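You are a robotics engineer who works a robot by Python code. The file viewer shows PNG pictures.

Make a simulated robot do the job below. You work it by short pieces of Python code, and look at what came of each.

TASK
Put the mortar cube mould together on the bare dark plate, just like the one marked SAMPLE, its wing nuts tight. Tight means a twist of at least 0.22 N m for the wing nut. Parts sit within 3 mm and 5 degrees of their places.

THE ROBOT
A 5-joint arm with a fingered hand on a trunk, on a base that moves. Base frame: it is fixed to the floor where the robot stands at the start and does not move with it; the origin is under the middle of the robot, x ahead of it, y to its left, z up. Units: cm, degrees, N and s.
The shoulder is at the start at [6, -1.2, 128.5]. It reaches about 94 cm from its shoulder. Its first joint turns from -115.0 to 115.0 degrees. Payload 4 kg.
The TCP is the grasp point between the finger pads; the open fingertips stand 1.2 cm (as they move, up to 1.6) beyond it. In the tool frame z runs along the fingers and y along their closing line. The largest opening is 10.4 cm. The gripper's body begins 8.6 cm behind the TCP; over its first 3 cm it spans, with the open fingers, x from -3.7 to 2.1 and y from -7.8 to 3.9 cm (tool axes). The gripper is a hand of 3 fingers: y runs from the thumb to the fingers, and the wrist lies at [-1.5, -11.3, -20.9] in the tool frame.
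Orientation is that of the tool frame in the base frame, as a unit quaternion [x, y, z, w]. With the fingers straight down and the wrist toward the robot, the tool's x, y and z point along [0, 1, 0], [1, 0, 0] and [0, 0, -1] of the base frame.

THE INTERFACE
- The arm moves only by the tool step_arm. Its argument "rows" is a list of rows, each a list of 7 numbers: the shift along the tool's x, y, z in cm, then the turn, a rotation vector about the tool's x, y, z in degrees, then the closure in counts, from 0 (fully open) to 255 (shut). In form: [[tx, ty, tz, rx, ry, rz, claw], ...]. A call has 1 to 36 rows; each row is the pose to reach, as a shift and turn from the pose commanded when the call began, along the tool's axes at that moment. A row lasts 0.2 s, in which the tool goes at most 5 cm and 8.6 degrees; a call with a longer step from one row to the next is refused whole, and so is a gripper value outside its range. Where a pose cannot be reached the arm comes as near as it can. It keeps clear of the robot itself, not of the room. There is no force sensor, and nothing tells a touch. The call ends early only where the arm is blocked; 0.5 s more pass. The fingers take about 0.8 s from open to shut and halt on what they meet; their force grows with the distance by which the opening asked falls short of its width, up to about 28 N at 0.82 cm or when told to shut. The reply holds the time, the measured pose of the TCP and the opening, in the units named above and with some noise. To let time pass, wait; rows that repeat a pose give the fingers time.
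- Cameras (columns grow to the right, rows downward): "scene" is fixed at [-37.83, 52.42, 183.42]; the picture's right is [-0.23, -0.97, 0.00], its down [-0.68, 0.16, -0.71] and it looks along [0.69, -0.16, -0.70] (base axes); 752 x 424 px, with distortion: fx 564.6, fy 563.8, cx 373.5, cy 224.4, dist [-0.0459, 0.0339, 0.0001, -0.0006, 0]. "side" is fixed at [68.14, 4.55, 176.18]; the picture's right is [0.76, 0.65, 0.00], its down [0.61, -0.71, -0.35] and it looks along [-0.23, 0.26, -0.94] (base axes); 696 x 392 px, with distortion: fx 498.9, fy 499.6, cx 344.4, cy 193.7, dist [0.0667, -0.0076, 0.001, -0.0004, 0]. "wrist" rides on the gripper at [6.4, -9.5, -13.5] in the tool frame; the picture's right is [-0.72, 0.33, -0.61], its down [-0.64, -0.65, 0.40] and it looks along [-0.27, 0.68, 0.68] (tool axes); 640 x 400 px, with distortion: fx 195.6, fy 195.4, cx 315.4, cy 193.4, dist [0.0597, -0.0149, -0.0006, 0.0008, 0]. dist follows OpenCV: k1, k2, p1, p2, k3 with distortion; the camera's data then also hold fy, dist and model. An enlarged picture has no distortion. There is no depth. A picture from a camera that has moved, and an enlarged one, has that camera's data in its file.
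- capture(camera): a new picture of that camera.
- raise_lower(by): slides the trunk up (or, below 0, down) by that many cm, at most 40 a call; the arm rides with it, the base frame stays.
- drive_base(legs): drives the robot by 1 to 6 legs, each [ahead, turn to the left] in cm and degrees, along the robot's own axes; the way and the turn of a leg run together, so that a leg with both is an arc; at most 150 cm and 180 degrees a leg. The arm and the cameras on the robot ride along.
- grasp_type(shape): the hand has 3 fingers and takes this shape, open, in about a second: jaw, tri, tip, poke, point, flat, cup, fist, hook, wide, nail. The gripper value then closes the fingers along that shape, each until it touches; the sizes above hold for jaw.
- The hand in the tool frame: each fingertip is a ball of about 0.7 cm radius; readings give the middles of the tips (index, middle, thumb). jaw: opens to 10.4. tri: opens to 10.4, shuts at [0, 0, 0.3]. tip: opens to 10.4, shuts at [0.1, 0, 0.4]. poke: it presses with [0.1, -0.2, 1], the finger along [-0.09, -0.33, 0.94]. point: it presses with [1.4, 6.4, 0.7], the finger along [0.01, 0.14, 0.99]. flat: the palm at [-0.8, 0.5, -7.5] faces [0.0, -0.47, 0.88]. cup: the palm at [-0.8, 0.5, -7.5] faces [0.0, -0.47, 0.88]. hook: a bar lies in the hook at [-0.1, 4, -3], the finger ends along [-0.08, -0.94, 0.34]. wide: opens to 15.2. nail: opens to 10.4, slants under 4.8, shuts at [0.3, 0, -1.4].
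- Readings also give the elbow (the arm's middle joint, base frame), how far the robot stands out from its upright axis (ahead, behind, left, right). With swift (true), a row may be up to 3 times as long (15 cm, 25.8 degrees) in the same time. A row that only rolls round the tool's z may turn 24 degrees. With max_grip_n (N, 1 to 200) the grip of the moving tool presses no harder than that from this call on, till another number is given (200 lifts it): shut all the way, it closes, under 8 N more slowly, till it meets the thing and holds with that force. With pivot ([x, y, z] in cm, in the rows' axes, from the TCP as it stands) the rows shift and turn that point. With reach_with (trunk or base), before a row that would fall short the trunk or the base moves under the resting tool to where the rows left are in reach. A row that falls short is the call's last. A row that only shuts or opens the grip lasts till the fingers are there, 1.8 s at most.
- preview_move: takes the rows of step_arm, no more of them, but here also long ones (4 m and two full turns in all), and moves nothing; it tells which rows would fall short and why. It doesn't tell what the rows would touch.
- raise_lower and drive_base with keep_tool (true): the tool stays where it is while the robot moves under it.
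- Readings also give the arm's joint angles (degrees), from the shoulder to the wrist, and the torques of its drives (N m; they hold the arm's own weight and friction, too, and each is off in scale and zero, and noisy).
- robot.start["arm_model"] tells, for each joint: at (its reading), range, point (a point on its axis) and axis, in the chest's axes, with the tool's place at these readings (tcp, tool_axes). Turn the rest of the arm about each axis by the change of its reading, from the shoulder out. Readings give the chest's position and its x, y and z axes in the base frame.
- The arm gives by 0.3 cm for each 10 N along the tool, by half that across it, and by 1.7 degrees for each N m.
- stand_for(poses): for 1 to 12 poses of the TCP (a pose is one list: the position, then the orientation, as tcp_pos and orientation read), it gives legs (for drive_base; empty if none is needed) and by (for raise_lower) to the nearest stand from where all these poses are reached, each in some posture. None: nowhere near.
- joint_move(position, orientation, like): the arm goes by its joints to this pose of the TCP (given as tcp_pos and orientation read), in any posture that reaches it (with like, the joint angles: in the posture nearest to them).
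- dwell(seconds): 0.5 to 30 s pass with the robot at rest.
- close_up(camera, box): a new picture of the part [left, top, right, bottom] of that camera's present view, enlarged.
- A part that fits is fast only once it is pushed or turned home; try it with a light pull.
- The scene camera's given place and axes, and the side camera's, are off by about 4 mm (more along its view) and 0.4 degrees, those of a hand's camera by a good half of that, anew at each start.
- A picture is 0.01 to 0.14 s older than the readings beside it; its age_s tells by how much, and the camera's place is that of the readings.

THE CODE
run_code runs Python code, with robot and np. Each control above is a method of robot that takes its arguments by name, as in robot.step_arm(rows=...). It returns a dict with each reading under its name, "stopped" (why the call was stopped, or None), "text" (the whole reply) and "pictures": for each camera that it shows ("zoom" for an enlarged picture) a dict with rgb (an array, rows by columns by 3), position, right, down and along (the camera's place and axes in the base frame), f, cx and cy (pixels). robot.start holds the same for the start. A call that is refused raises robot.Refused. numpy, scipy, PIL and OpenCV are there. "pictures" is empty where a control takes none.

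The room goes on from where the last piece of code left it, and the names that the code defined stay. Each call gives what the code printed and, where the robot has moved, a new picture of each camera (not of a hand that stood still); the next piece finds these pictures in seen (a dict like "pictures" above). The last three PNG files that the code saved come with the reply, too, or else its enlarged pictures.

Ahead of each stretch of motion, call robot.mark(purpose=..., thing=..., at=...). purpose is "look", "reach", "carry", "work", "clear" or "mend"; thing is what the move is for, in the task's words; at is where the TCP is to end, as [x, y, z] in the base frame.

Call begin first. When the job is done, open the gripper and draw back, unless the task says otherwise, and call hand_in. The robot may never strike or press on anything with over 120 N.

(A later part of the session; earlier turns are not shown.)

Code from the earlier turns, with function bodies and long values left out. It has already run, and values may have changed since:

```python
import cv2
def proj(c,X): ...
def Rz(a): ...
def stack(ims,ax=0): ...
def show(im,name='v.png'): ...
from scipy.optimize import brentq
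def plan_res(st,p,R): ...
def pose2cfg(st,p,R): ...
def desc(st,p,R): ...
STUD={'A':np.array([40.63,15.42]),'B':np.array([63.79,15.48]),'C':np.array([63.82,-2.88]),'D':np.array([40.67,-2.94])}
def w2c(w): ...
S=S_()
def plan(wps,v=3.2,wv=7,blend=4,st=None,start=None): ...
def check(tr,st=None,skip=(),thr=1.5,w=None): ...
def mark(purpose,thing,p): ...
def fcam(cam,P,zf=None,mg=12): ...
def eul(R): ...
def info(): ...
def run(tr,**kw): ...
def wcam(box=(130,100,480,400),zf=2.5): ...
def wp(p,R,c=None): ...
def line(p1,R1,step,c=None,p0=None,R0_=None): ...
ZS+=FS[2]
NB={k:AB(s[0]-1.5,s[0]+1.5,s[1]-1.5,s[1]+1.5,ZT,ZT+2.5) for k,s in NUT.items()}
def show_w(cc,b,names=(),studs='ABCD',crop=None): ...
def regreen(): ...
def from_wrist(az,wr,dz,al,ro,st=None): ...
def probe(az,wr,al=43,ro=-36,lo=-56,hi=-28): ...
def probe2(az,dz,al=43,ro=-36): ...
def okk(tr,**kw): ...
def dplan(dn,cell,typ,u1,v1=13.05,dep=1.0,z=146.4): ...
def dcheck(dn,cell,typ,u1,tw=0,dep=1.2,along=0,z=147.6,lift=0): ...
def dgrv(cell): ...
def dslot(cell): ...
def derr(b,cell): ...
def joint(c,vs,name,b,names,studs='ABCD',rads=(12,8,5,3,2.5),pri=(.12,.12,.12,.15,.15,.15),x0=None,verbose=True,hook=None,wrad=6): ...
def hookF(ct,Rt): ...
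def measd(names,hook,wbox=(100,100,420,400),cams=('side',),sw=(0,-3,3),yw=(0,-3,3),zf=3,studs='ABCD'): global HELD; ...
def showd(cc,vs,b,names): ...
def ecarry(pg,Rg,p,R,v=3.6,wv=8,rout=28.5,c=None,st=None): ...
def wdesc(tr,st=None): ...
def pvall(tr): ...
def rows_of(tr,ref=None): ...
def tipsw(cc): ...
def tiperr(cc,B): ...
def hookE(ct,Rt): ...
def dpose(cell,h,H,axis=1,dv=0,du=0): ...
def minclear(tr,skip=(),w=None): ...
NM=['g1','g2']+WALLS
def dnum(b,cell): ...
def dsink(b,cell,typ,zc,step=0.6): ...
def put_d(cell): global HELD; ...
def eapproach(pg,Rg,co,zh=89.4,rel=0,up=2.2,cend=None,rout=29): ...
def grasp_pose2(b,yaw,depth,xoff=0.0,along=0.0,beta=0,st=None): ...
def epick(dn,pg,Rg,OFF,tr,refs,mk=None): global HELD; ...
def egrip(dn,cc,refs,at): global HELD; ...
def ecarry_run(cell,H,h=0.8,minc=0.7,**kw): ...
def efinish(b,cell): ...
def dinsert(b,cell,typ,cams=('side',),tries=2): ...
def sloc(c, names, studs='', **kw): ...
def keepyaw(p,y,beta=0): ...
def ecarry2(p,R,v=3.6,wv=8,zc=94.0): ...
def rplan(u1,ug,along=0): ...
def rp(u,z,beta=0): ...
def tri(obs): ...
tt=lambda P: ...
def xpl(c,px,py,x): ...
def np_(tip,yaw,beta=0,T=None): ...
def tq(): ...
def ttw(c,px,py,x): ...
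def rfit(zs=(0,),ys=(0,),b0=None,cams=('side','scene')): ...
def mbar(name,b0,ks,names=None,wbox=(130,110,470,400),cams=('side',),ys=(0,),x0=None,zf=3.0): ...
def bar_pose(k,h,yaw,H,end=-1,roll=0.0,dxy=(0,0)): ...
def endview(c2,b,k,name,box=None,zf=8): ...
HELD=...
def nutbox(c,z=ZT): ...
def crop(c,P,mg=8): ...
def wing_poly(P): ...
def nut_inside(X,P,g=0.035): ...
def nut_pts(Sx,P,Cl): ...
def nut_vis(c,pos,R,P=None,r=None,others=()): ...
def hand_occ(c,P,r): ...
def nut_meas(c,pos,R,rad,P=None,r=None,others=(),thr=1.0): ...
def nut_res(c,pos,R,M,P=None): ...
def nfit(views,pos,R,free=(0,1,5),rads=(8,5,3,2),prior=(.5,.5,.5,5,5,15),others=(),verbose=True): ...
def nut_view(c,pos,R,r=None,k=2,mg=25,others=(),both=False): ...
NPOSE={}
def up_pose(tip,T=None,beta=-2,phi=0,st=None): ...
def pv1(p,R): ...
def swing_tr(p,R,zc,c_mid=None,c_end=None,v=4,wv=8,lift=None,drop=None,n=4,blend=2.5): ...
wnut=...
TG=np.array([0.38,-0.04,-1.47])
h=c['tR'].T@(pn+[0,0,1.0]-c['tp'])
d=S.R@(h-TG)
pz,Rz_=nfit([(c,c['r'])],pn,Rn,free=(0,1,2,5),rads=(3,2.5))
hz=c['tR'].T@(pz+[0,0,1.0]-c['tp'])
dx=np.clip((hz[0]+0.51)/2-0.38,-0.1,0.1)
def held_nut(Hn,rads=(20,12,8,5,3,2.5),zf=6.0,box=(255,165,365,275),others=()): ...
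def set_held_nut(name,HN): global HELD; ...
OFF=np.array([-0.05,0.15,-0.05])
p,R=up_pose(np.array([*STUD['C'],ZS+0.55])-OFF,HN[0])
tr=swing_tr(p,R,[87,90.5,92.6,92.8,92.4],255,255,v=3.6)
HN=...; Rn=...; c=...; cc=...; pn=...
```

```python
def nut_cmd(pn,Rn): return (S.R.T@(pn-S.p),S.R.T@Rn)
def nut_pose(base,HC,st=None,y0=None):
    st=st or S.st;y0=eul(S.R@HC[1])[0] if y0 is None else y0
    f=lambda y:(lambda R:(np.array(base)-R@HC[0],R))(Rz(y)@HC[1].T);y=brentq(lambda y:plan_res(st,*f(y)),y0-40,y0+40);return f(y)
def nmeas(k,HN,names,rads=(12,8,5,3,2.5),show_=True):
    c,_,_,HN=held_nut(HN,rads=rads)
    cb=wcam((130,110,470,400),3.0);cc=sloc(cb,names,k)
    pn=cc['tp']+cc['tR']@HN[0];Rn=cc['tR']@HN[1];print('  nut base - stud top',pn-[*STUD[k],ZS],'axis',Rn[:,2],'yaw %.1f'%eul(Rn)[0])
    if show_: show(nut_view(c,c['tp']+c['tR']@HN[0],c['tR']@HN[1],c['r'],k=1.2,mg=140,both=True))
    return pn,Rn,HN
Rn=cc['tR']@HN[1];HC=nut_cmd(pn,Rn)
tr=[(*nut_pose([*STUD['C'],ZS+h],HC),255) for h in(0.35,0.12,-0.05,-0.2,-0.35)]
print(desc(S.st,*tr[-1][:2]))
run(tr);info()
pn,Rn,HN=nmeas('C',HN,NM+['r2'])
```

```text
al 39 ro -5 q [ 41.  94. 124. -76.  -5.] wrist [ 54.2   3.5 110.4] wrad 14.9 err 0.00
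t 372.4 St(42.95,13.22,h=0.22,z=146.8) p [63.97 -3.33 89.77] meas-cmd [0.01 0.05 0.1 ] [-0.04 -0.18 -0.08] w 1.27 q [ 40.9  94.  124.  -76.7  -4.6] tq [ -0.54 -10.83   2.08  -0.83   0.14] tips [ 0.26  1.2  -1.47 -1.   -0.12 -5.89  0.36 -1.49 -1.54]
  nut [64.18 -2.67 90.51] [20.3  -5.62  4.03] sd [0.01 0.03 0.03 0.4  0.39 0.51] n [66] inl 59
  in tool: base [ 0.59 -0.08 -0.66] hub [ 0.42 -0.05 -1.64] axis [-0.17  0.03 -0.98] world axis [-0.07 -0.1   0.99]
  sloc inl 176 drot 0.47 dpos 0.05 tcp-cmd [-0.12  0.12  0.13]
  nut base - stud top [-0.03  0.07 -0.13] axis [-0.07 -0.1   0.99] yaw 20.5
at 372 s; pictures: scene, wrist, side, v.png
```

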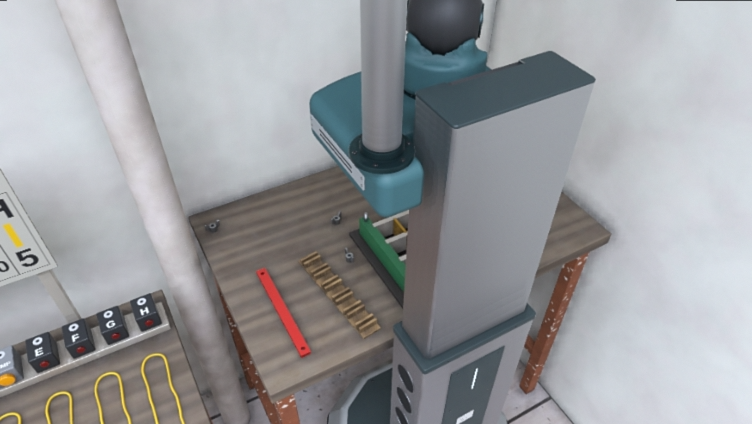

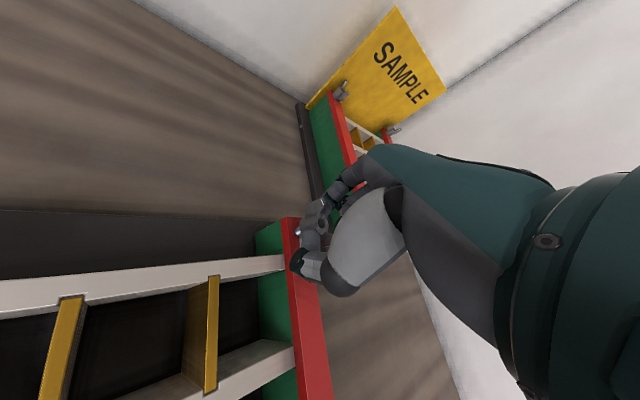

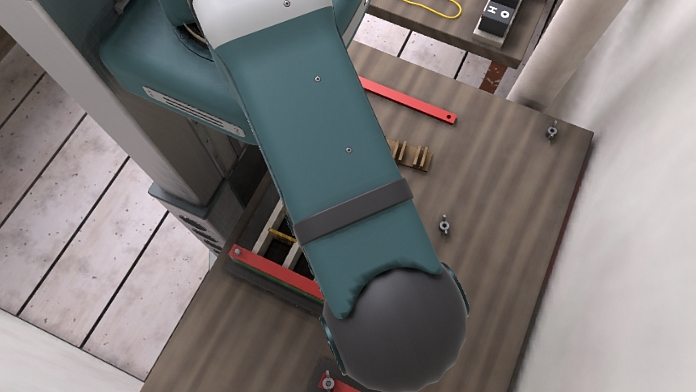

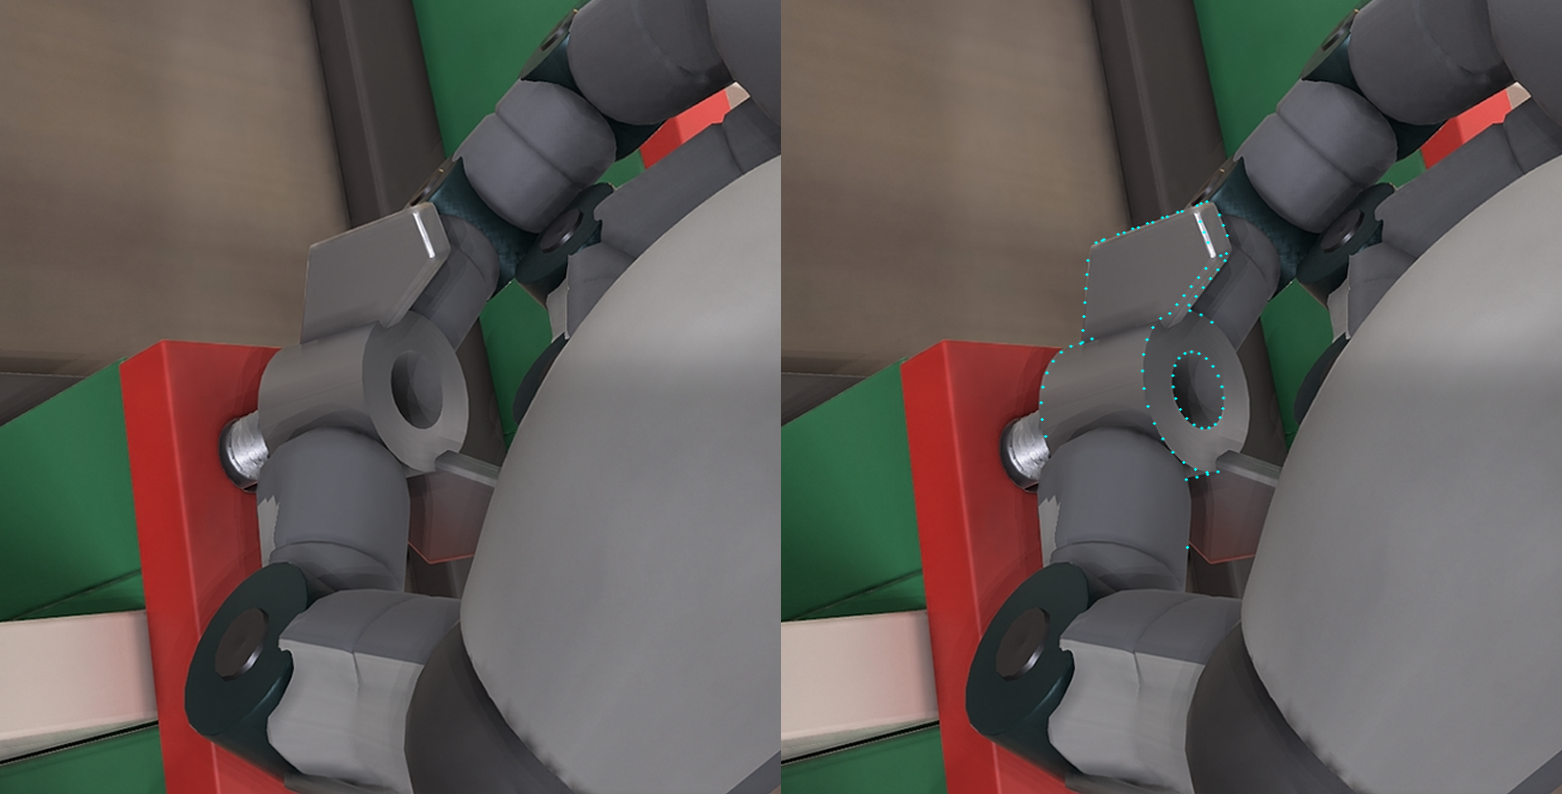

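```python
hub=pn+Rn[:,2]*1.0;d=np.array([*(STUD['C']-hub[:2]),0])+0.05*S.R[:,0]*[1,1,0];print(d)
run([(S.p+d,S.R,255)]*2);info()
pn,Rn,HN=nmeas('C',HN,NM+['r2'])
```

```text
[0.14 0.07 0.  ]
t 372.9 St(42.95,13.22,h=0.22,z=146.8) p [64.1  -3.26 89.77] meas-cmd [-0.09 -0.01  0.1 ] [ 0.11 -0.25  0.08] w 1.26 q [ 40.8  94.  124.  -76.6  -4.5] tq [ -0.98 -10.84   1.25  -1.09   0.29] tips [ 0.29  1.2  -1.35 -1.   -0.12 -5.89  0.36 -1.49 -1.54]
  nut [64.22 -2.7  90.46] [20.9  -4.81  3.27] sd [0.02 0.04 0.04 0.39 0.39 0.56] n [70] inl 65
  in tool: base [ 0.57 -0.05 -0.61] hub [ 0.41 -0.02 -1.6 ] axis [-0.15  0.03 -0.99] world axis [-0.06 -0.08  1.  ]
  sloc inl 181 drot 0.53 dpos 0.07 tcp-cmd [-0.24  0.06  0.15]
  nut base - stud top [-0.01  0.04 -0.16] axis [-0.07 -0.08  0.99] yaw 21.1
at 373 s; pictures: scene, wrist, side, v.png
```

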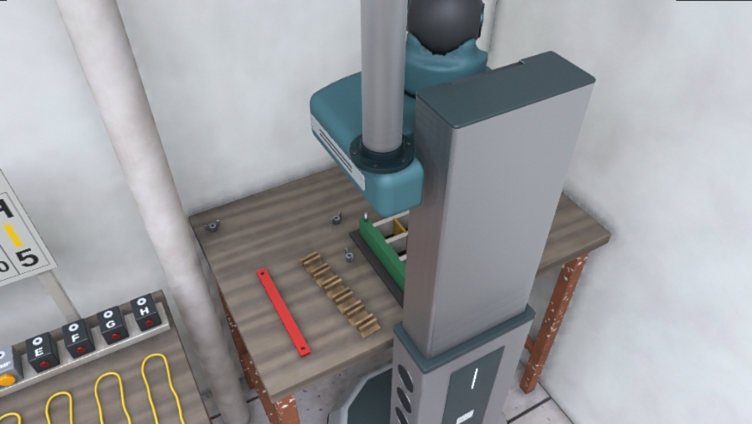

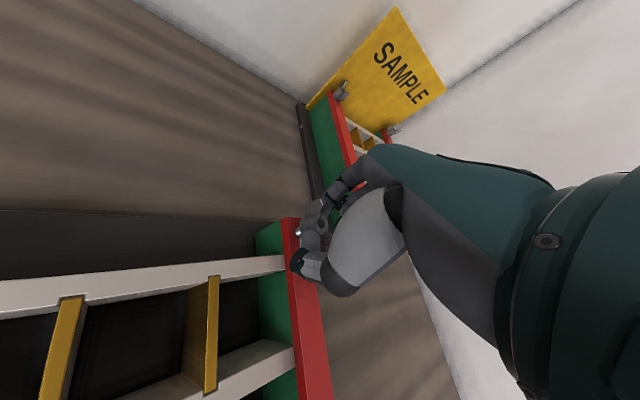

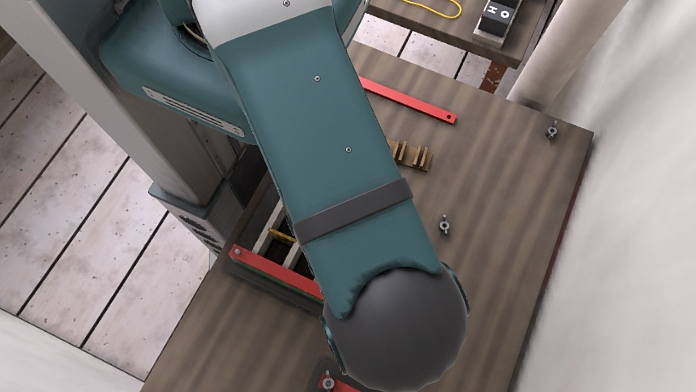

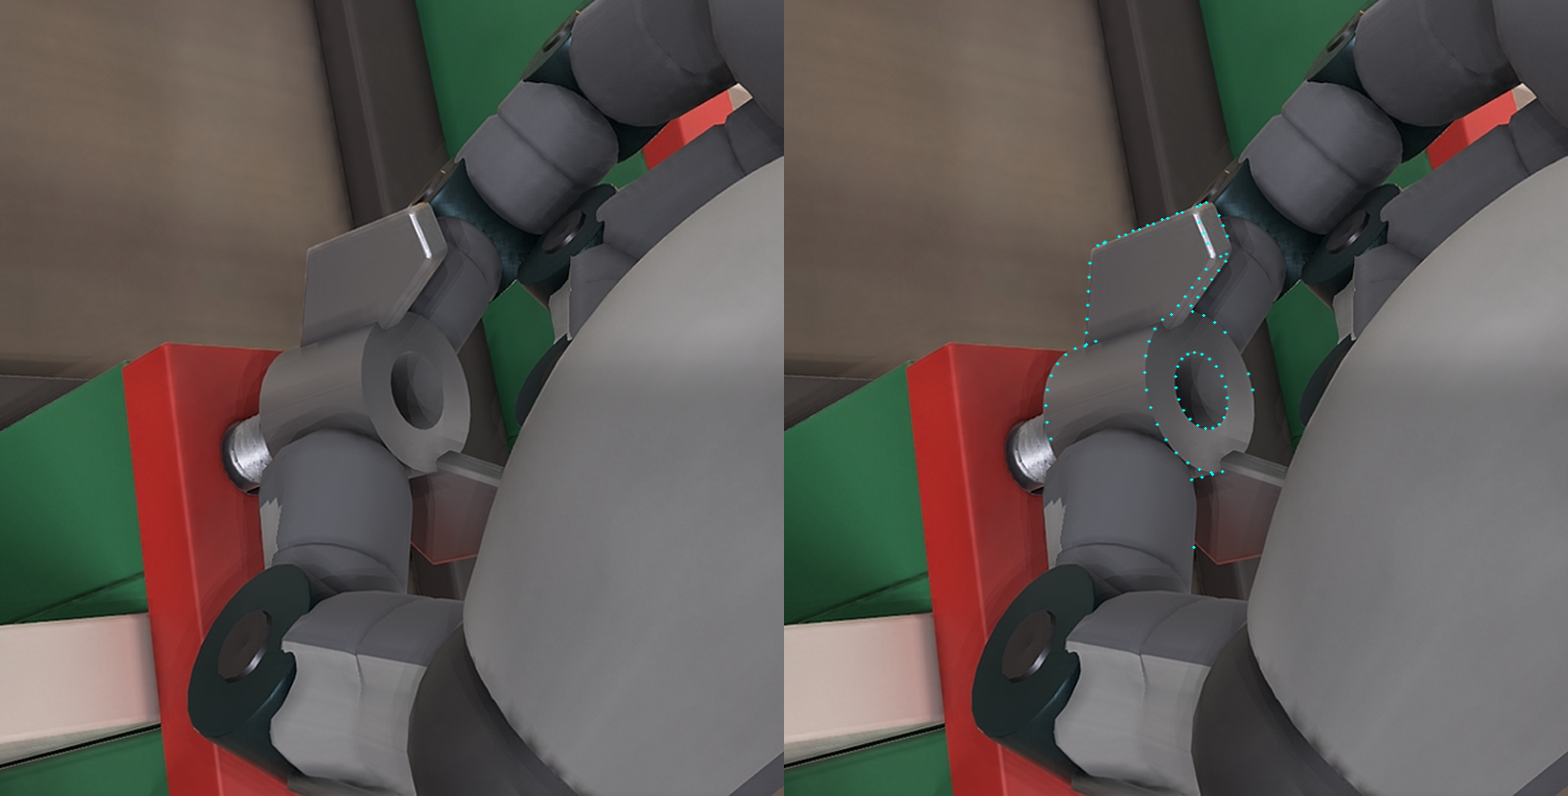

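```python
OFFC=np.array([-0.04,0.17,0.01])
HC=(S.R.T@(S.R@HN[0]+OFFC),S.R.T@Rn)
p,R=nut_pose([STUD['C'][0]-0.01,STUD['C'][1]+0.03,ZS-0.28],HC);print(p-S.p,desc(S.st,p,R))
run(line(p,R,0.1)+[(p,R,255)]);info()
pn,Rn,HN=nmeas('C',HN,NM+['r2'])
```

```text
[-0.13 -0.2   0.1 ] al 39 ro -14 q [ 40.  94. 124. -77. -14.] wrist [ 54.4   3.7 110.5] wrad 14.9 err 0.00
t 373.9 St(42.94,13.23,h=0.22,z=146.8) p [63.97 -3.46 89.87] meas-cmd [-0.06 -0.02  0.01] [0.15 0.09 0.01] w 1.24 q [ 39.8  93.8 124.  -76.8 -14.3] tq [ -0.17 -10.75   1.73  -1.17   0.04] tips [ 0.29  1.2  -1.35 -1.   -0.12 -5.89  0.36 -1.49 -1.54]
  nut [64.14 -2.49 90.59] [27.93 -1.34  1.82] sd [0.02 0.04 0.03 0.35 0.37 0.61] n [68] inl 62
  in tool: base [ 0.66 -0.1  -0.66] hub [ 0.46 -0.07 -1.64] axis [-0.19  0.03 -0.98] world axis [-0.01 -0.04  1.  ]
  sloc inl 227 drot 0.48 dpos 0.23 tcp-cmd [-0.1   0.09  0.02]
  nut base - stud top [-0.04  0.06 -0.23] axis [-0.01 -0.04  1.  ] yaw 27.6
at 374 s; pictures: scene, wrist, side, v.png
```

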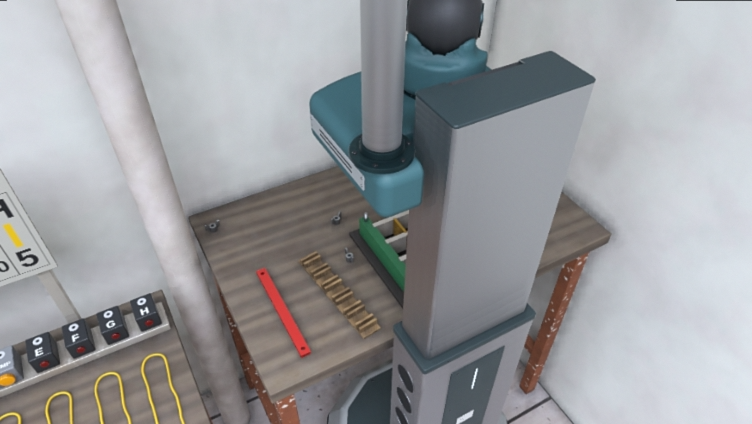

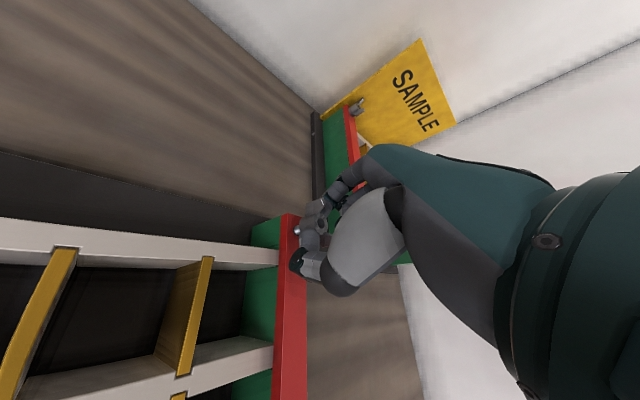

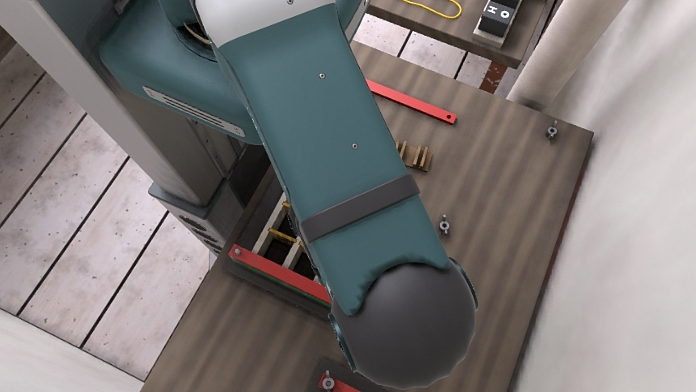

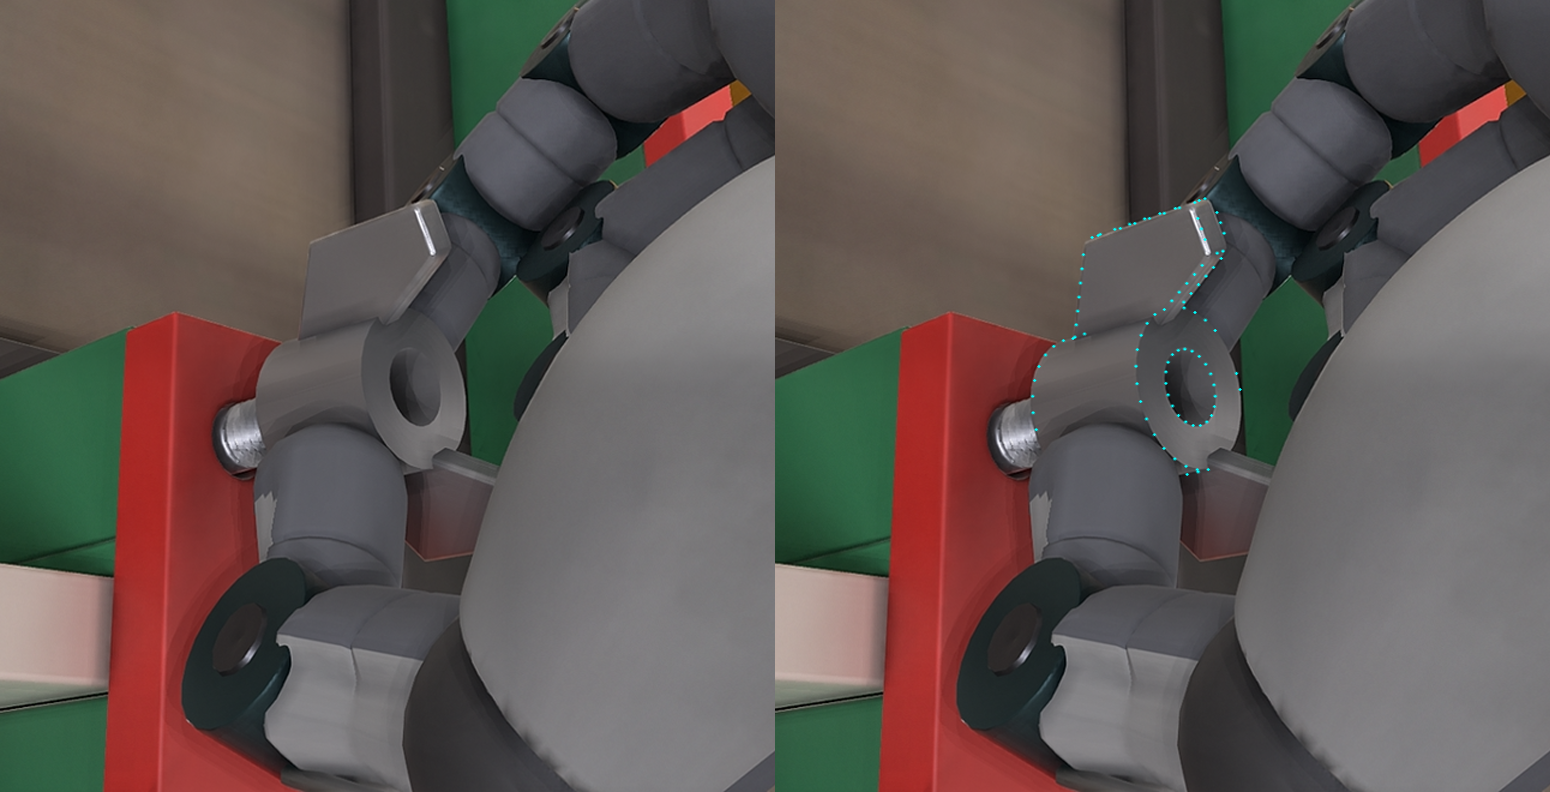

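```python
rad=S.R[:,1]*[1,1,0]
run(line(S.p+[0,0,-0.25]-0.08*rad+[0.0,0.03,0],S.R,0.13));info()
pn,Rn,HN=nmeas('C',HN,NM+['r2'])
```

```text
t 374.6 St(42.94,13.23,h=0.22,z=146.8) p [63.9  -3.39 89.62] meas-cmd [-0.09  0.11 -0.02] [0.15 0.09 0.01] w 1.24 q [ 39.8  94.2 123.7 -76.9 -14.4] tq [  0.09 -10.22   2.69  -0.87   0.08] tips [ 0.29  1.2  -1.35 -1.   -0.12 -5.89  0.36 -1.49 -1.54]
  nut [64.16 -2.57 90.23] [28.69 -1.18  1.66] sd [0.02 0.04 0.03 0.47 0.44 0.86] n [62] inl 59
  in tool: base [ 0.64 -0.08 -0.63] hub [ 0.45 -0.05 -1.61] axis [-0.19  0.03 -0.98] world axis [-0.   -0.03  1.  ]
  sloc inl 217 drot 0.19 dpos 0.15 tcp-cmd [-0.07  0.01  0.14]
  nut base - stud top [-0.08  0.03 -0.37] axis [-0.   -0.04  1.  ] yaw 28.9
at 375 s; pictures: scene, wrist, side, v.png
```

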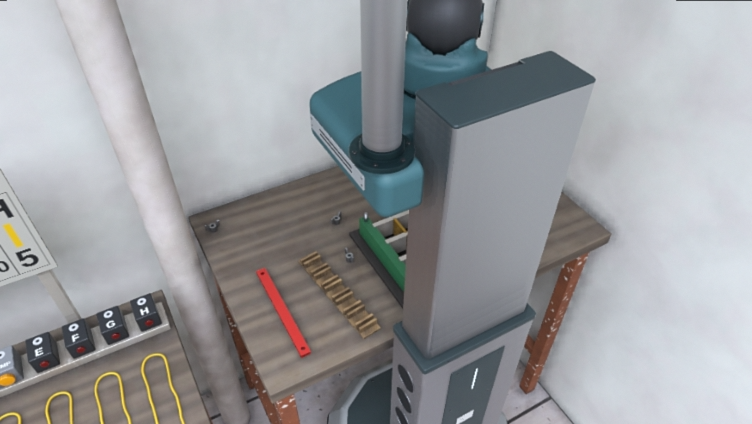

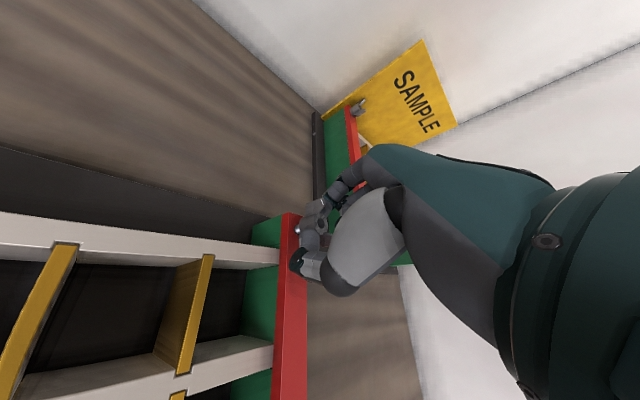

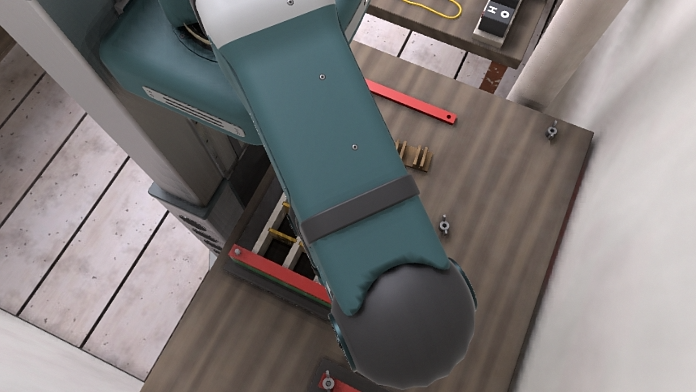

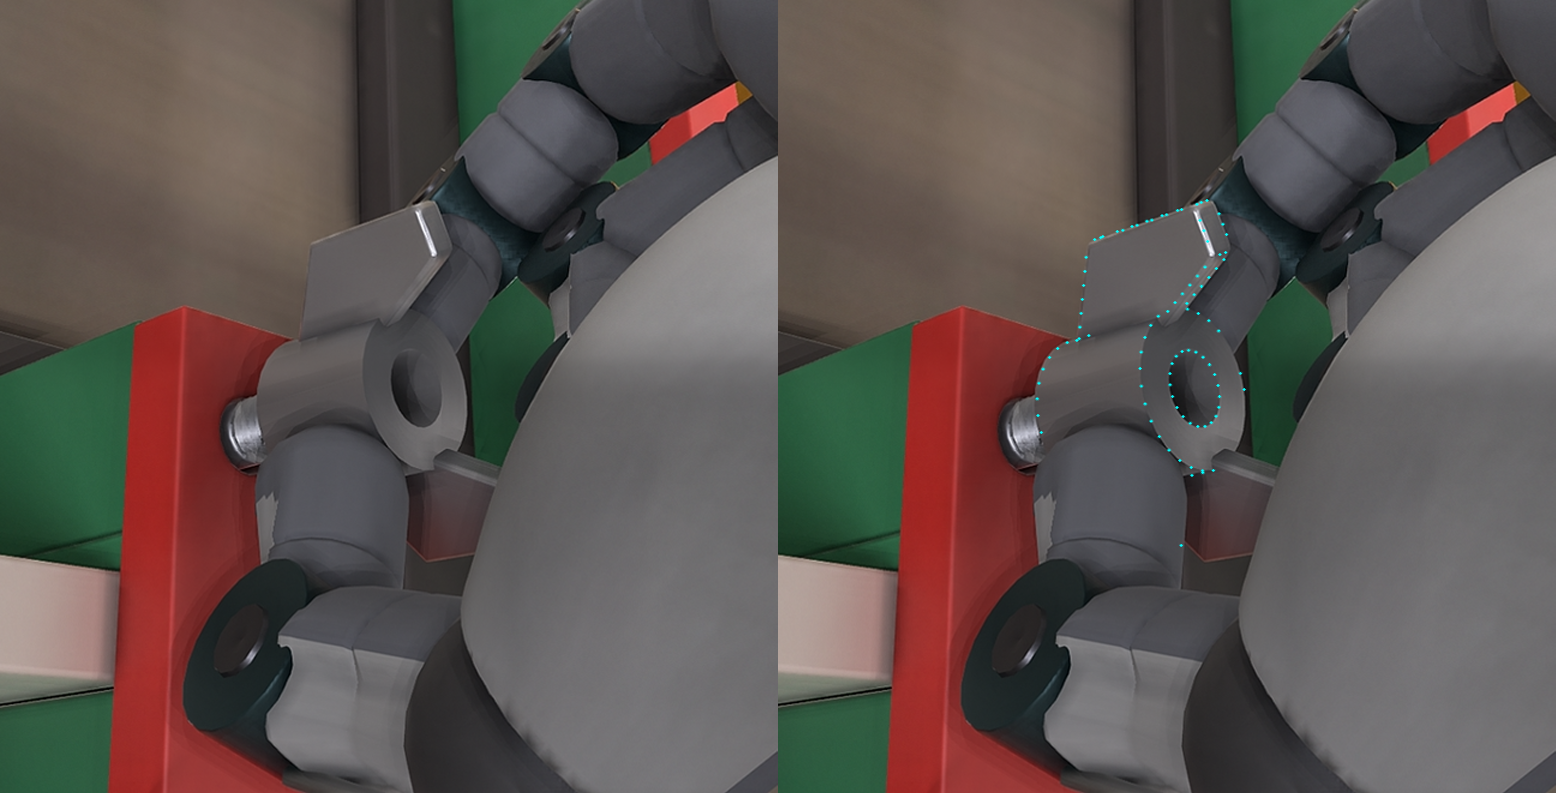

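```python
run(line(S.p+[0.02,0.02,-0.4],S.R,0.14));info()
pn,Rn,HN=nmeas('C',HN,NM+['r2'])
```

```text
t 375.6 St(42.94,13.24,h=0.22,z=146.8) p [63.92 -3.37 89.22] meas-cmd [-0.06  0.1   0.07] [ 0.07 -0.04  0.  ] w 1.23 q [ 39.7  94.8 123.  -76.9 -14.2] tq [ 0.12 -9.75  3.06 -0.82 -0.01] tips [ 0.31  1.27 -1.49 -1.   -0.12 -5.89  0.36 -1.49 -1.54]
  nut [64.22 -2.57 89.89] [30.67  0.35 -0.48] sd [0.02 0.03 0.03 0.44 0.42 0.59] n [52] inl 52
  in tool: base [ 0.61 -0.02 -0.59] hub [ 0.46 -0.   -1.58] axis [-0.15  0.02 -0.99] world axis [0.   0.01 1.  ]
  sloc inl 208 drot 0.27 dpos 0.17 tcp-cmd [-0.09  0.07  0.1 ]
  nut base - stud top [-0.04  0.04 -0.85] axis [0.   0.01 1.  ] yaw 30.9
at 376 s; pictures: scene, wrist, side, v.png
```

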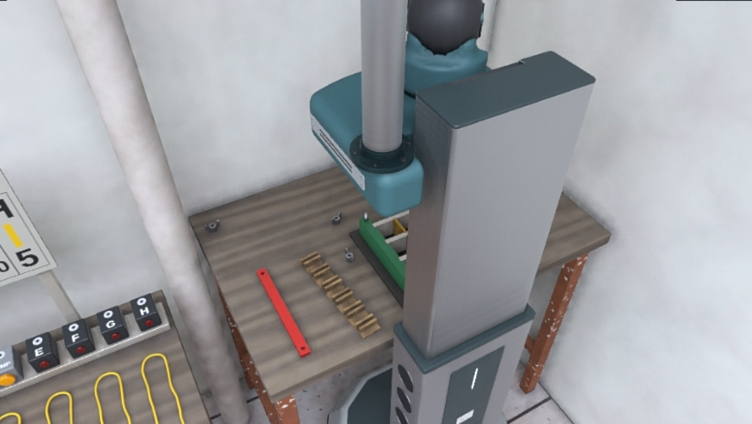

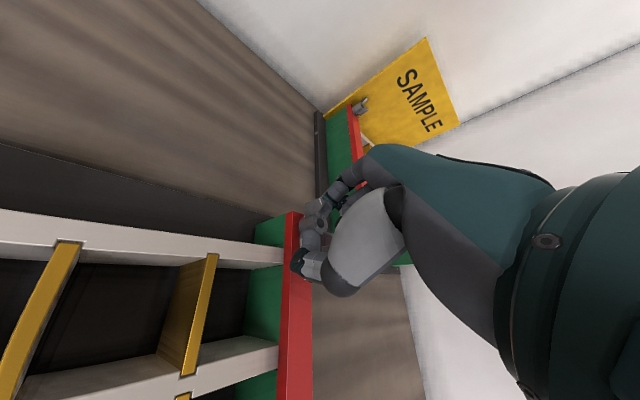

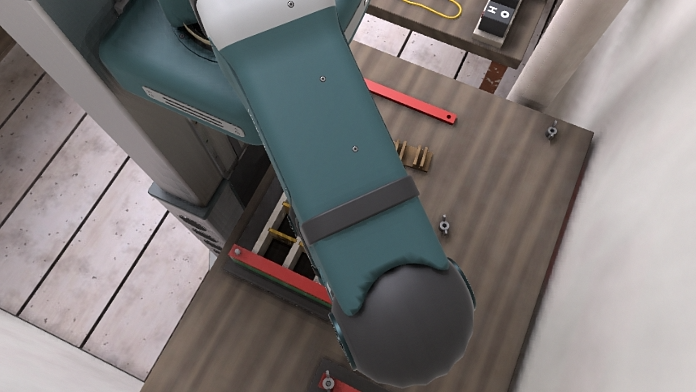

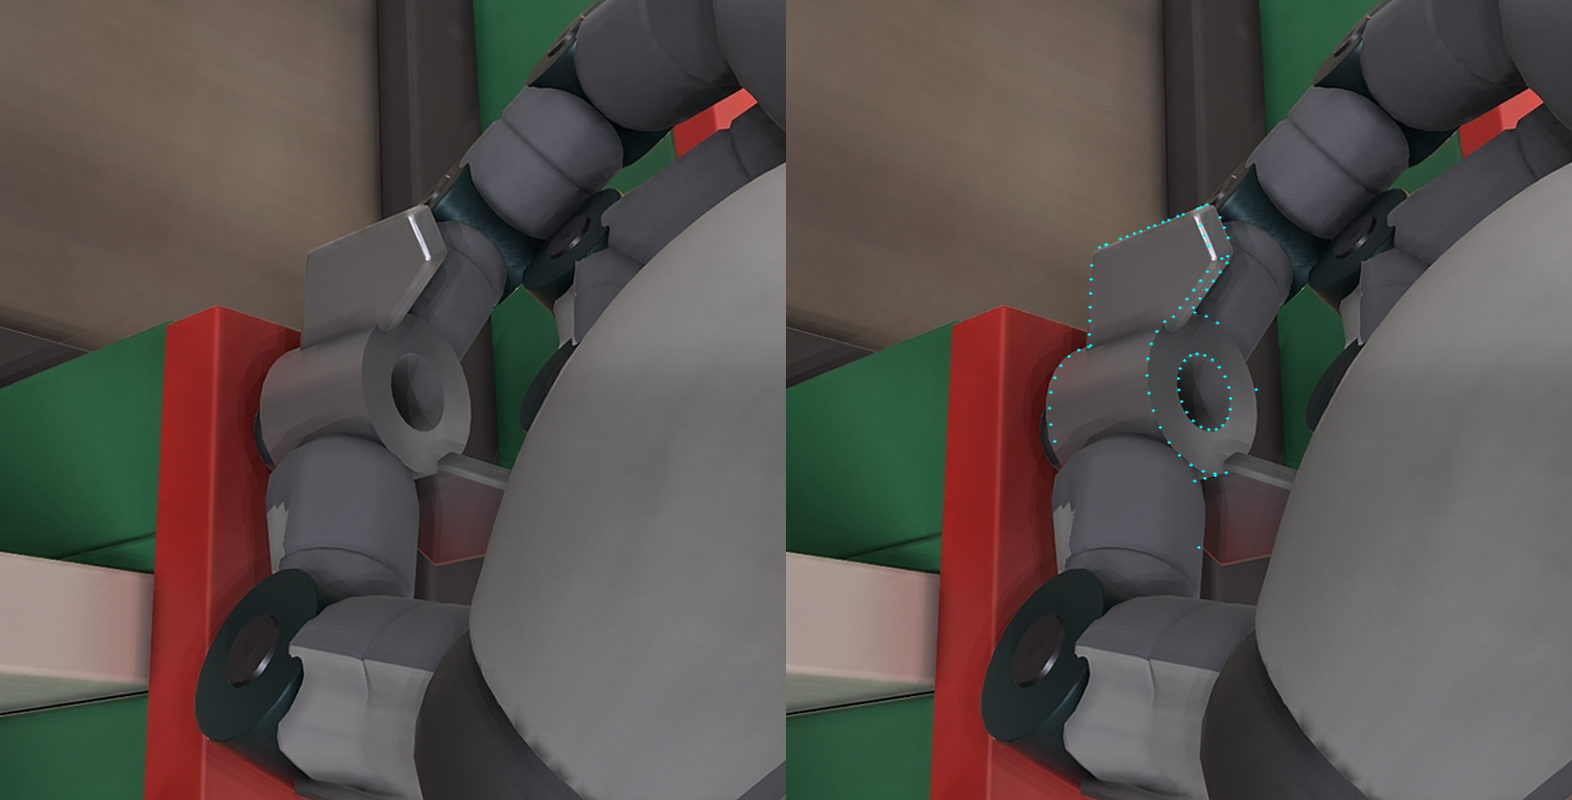

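```python
run(line(S.p+[0.0,0.0,-0.4],S.R,0.14));info()
pn,Rn,HN=nmeas('C',HN,NM+['r2'])
```

```text
t 376.5 St(42.93,13.25,h=0.22,z=146.8) p [63.92 -3.37 88.82] meas-cmd [-0.03  0.09  0.3 ] [ 0.12 -0.14  0.1 ] w 1.33 q [ 39.7  95.2 122.6 -77.  -14.2] tq [-0.3  -8.11  1.97  0.42  0.05] tips [ 0.33  1.28 -1.51 -1.   -0.12 -5.89  0.23 -1.33 -1.63]
  nut [64.03 -2.53 89.91] [29.79 -0.07  0.79] sd [0.02 0.04 0.04 0.4  0.32 0.63] n [58] inl 56
  in tool: base [ 0.67 -0.1  -0.8 ] hub [ 0.5  -0.06 -1.79] axis [-0.16  0.03 -0.99] world axis [ 0.01 -0.01  1.  ]
  sloc inl 197 drot 0.12 dpos 0.06 tcp-cmd [-0.13  0.06  0.36]
  nut base - stud top [-0.11  0.15 -0.79] axis [ 0.01 -0.01  1.  ] yaw 29.9
at 376 s; pictures: scene, wrist, side, v.png
```

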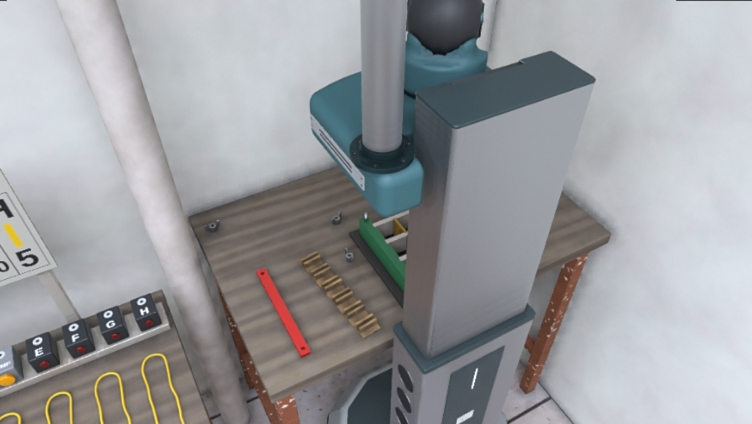

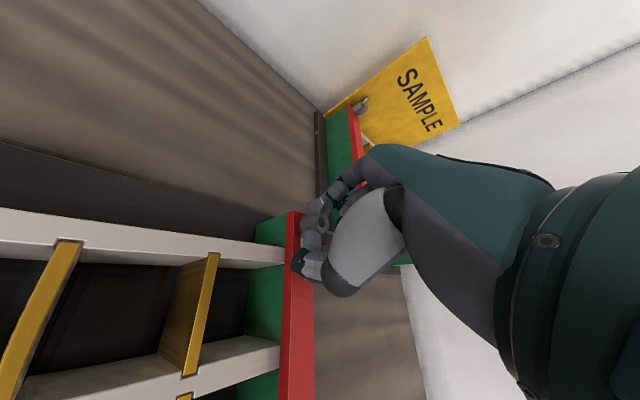

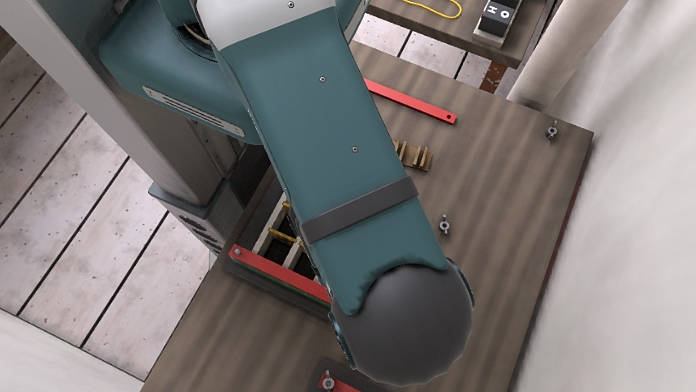

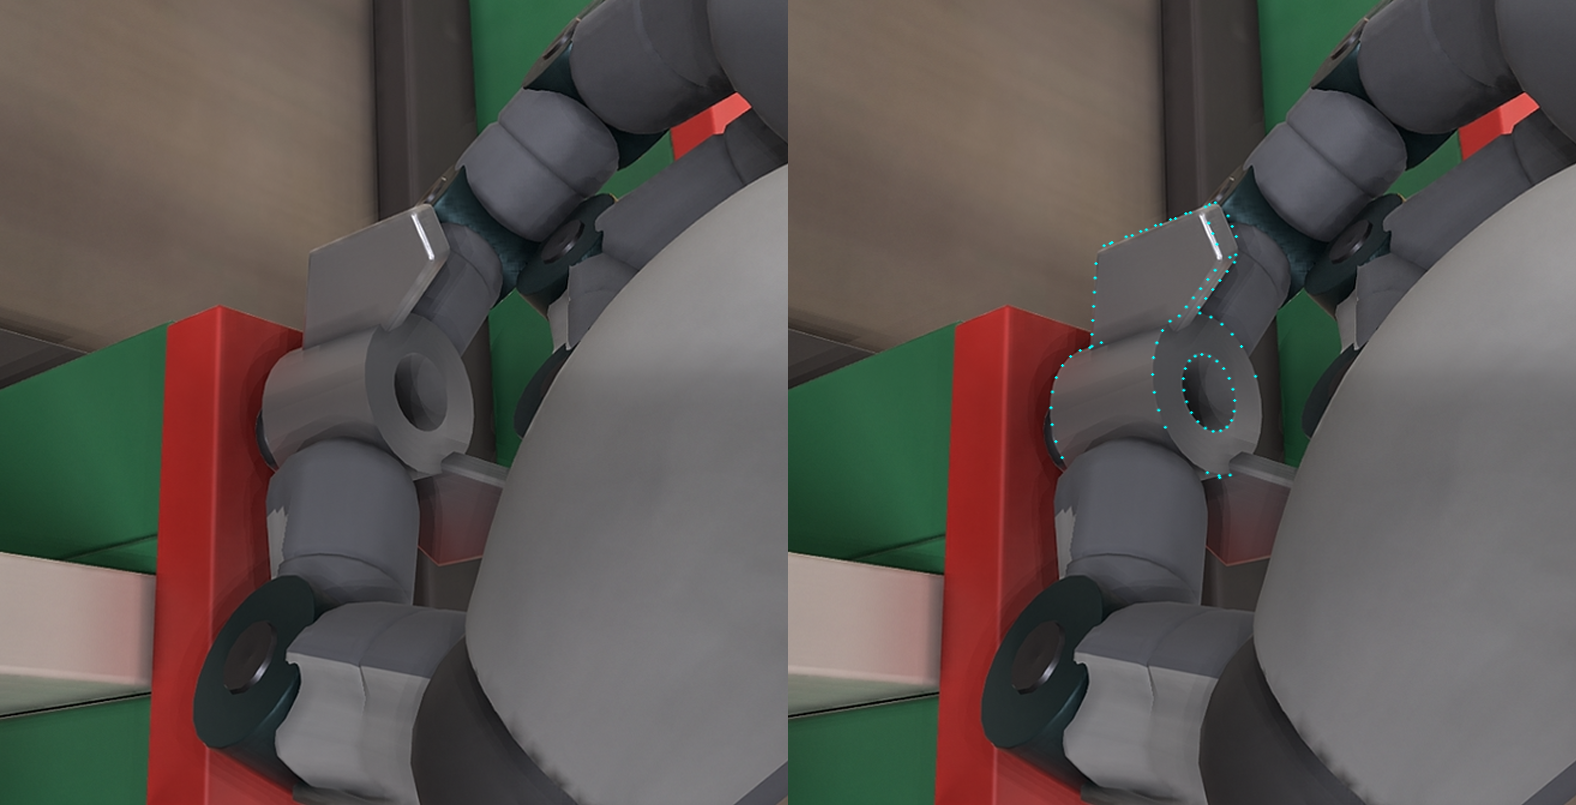

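```python
TI=np.array([0.05,5.73,0.21]);BE=10
def fin_pose(k,ang_,rho,z,off=None,beta=None):
    off=OFFC if off is None else off
    a=np.radians(ang_);return up_pose(np.array([*(STUD[k]+rho*np.array([np.cos(a),np.sin(a)])),z])-off,TI,BE if beta is None else beta)
OFFC=np.array([-0.07,0.12,0.0]);zb=ZS-0.88
HELD=None;NPOSE['n3']=(np.array([*STUD['C'],zb]),Rz(30))
p0,R0=S.p.copy(),S.R.copy()
p,R=fin_pose('C',-65,2.4,zb+1.85)
tr=[(p0+[0,0,0.35],R0,w2c(2.6)),(p0+[0,0,0.6],R0,w2c(4.0)),(p0+[0,0,1.8],R0,w2c(6.5)),(p0+[0,0,2.9],R0,0)]
tr+=plan([wp(p+[0,0,0.2],R,0),wp(p,R,0)],v=1.2,wv=5,blend=0.5,start=[*tr[-1][0],*pose2cfg(S.st,*tr[-1][:2]),0])
print(len(tr),pvall(tr),desc(S.st,p,R))
mark('work','wing nut',p)
run(tr,max_grip_n=200);info()
def smeas(k,name,names,free=(2,5),ys=(0,),box=(215,120,385,260),zf=5.0,rads=(12,8,5,3,2.5),show_=True,wb=(130,110,470,400)):
    cb=wcam(wb,3.0);cc=sloc(cb,names,'')
    c=wcam(box,zf);d=cc['tR']@c['tR'].T
    c['R']=c['R']@d.T;c['C']=cc['tp']+d@(c['C']-c['tp']);c['tp'],c['tR']=cc['tp'],cc['tR']
    best=None
    for y in ys:
        ps=nfit([(c,c['r'])],NPOSE[name][0],Rz(y)@NPOSE[name][1],free=free,rads=rads,verbose=False)
        if best is None or nfit.inl>best[0]: best=(nfit.inl,ps)
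    pn,Rn=nfit([(c,c['r'])],*best[1],free=free,rads=(3,2.5));smeas.c=c
    t=tipsw(c)[0];d=t-pn;print('  nut depth %.2f yaw %.1f | index: ang %.0f rho %.2f h %.2f'%(ZS-pn[2],eul(Rn)[0],np.degrees(np.arctan2(d[1],d[0])),np.hypot(*d[:2]),d[2]))
    if show_:
        im=c['rgb'].copy()
        for q_ in proj(c,nut_vis(c,pn,Rn,None,c['r'])[1]): cv2.circle(im,tuple(np.round(q_*16).astype(int)),14,(0,255,255),-1,cv2.LINE_AA,4)
        q_=proj(c,t[None])[0];rr=0.7*np.linalg.norm(proj(c,(t+c['R'][0]*0.1)[None])[0]-q_)/0.1;cv2.circle(im,tuple(q_.astype(int)),int(rr),(255,255,0),1);show(im)
    return pn,Rn
pn,Rn=smeas('C','n3',NM+['r2'],free=(0,1,2,5),ys=(0,-15,15))
```

```text
11 every row is in reach al 27 ro -0 q [ 43.  85. 132. -64.  -0.] wrist [ 54.5   2.7 115.4] wrad 15.6 err 0.00
t 378.9 St(42.93,13.25,h=0.22,z=146.8) p [61.07 -1.27 92.83] meas-cmd [-0.01 -0.11  0.06] [-0.01 -0.08  0.04] w 10.4 q [ 42.4  85.4 132.  -64.6   0.2] tq [-0.34 -9.86  2.92 -0.49  0.07] tips [-0.05  5.95  0.21 -0.87 -0.35 -4.68 -0.01 -5.97  0.15]
  sloc inl 295 drot 0.19 dpos 0.18 tcp-cmd [-0.07 -0.05  0.05]
  nut [64.12 -2.71 89.81] [32.36  0.    0.  ] sd [0.01 0.03 0.05 0.31] n [107] inl 95
  nut depth 0.85 yaw 32.4 | index: ang -66 rho 2.81 h 1.84
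at 379 s; pictures: scene, wrist, side, v.png
```

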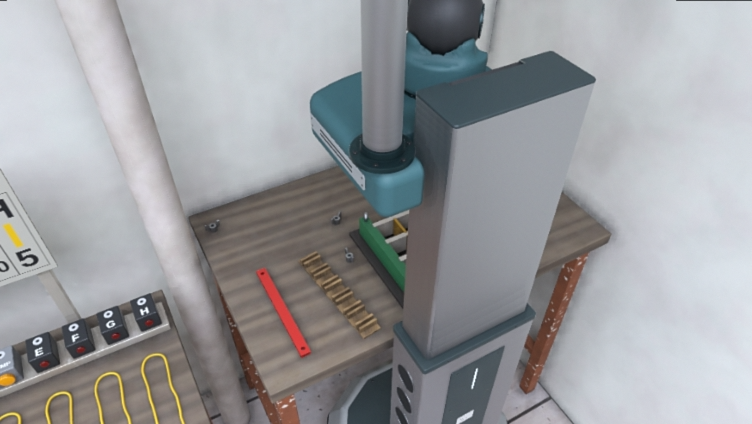

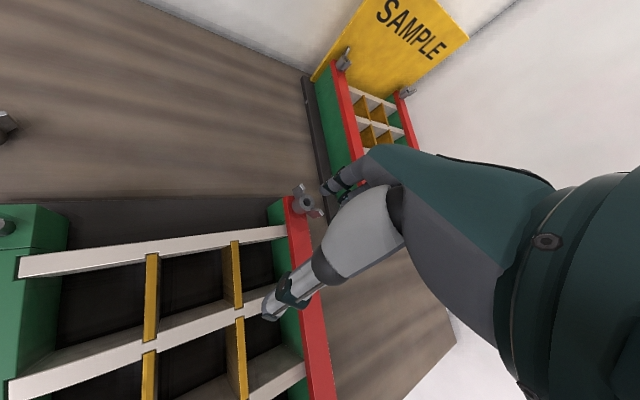

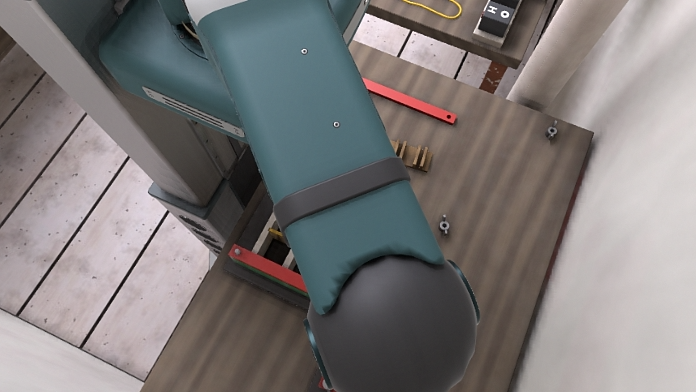

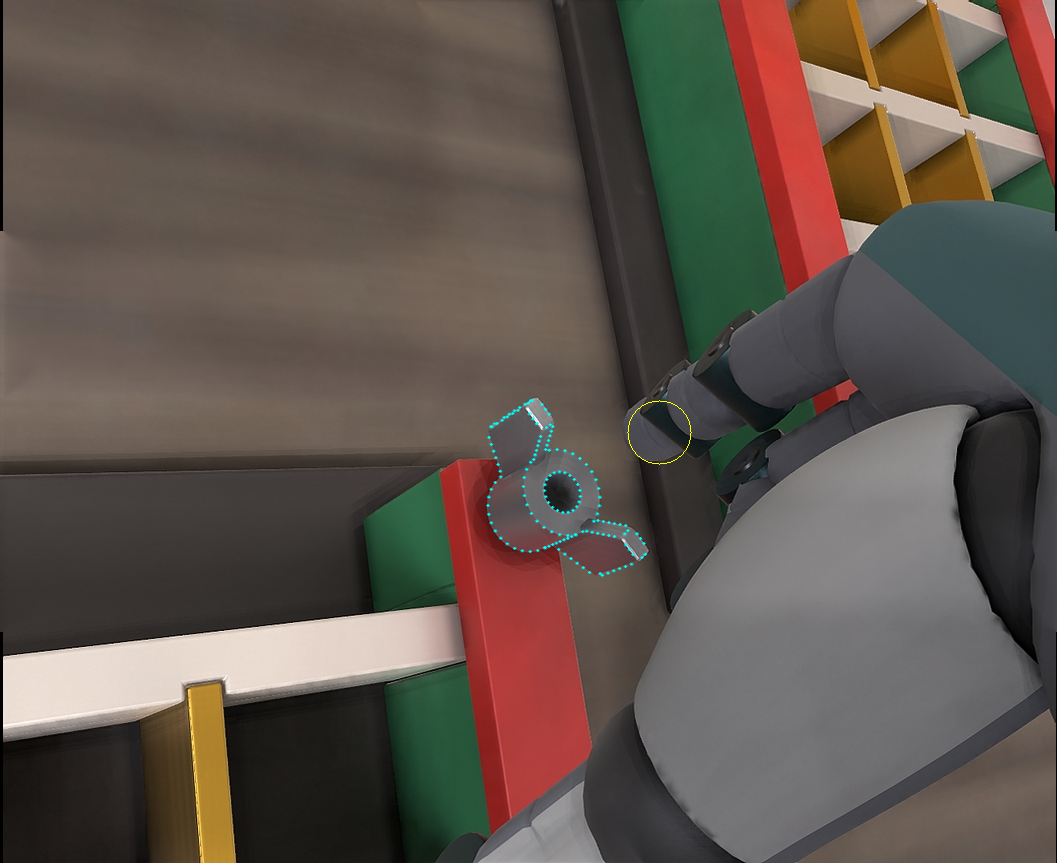

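```python
TI=np.array([0.03,5.93,0.21]);OFFC=np.array([-0.06,0.06,0.02])
def circ(k,a0,a1,z0,z1,rho=1.85,step=30,off=None):
    n=max(1,int(np.ceil(abs(a1-a0)/step)));return [(*fin_pose(k,a0+(a1-a0)*t,rho,z0+(z1-z0)*t,off),0) for t in np.arange(1,n+1)/n]
tr=circ('C',-60,-420,zb+1.8,zb+1.7)
print(pvall(tr));run(tr);info();FA=-420
NPOSE['n3']=(pn*[0,0,1]+[*STUD['C'],-0.1],Rz(FA-29))
pn,Rn=smeas('C','n3',NM+['r2'],free=(2,5),ys=(0,-15,15,-30,-50))
```

```text
every row is in reach
t 381.9 St(42.95,13.21,h=0.22,z=146.8) p [60.79 -0.55 92.7 ] meas-cmd [0.06 0.07 0.02] [0.07 0.23 0.19] w 9.45 q [ 41.4  86.1 132.5 -65.4   0.1] tq [ 0.12 -9.92  3.85 -0.27  0.04] tips [ 0.    5.96  0.06 -0.87 -0.35 -4.68 -0.01 -5.97  0.15]
  sloc inl 371 drot 0.12 dpos 0.15 tcp-cmd [-0.02  0.07  0.08]
  nut [64.17 -2.72 89.53] [-79.47   0.     0.  ] sd [0.02 0.22] n [46] inl 39
  nut depth 1.14 yaw -79.5 | index: ang -58 rho 1.91 h 2.14
at 384 s; pictures: scene, wrist, side, v.png
```

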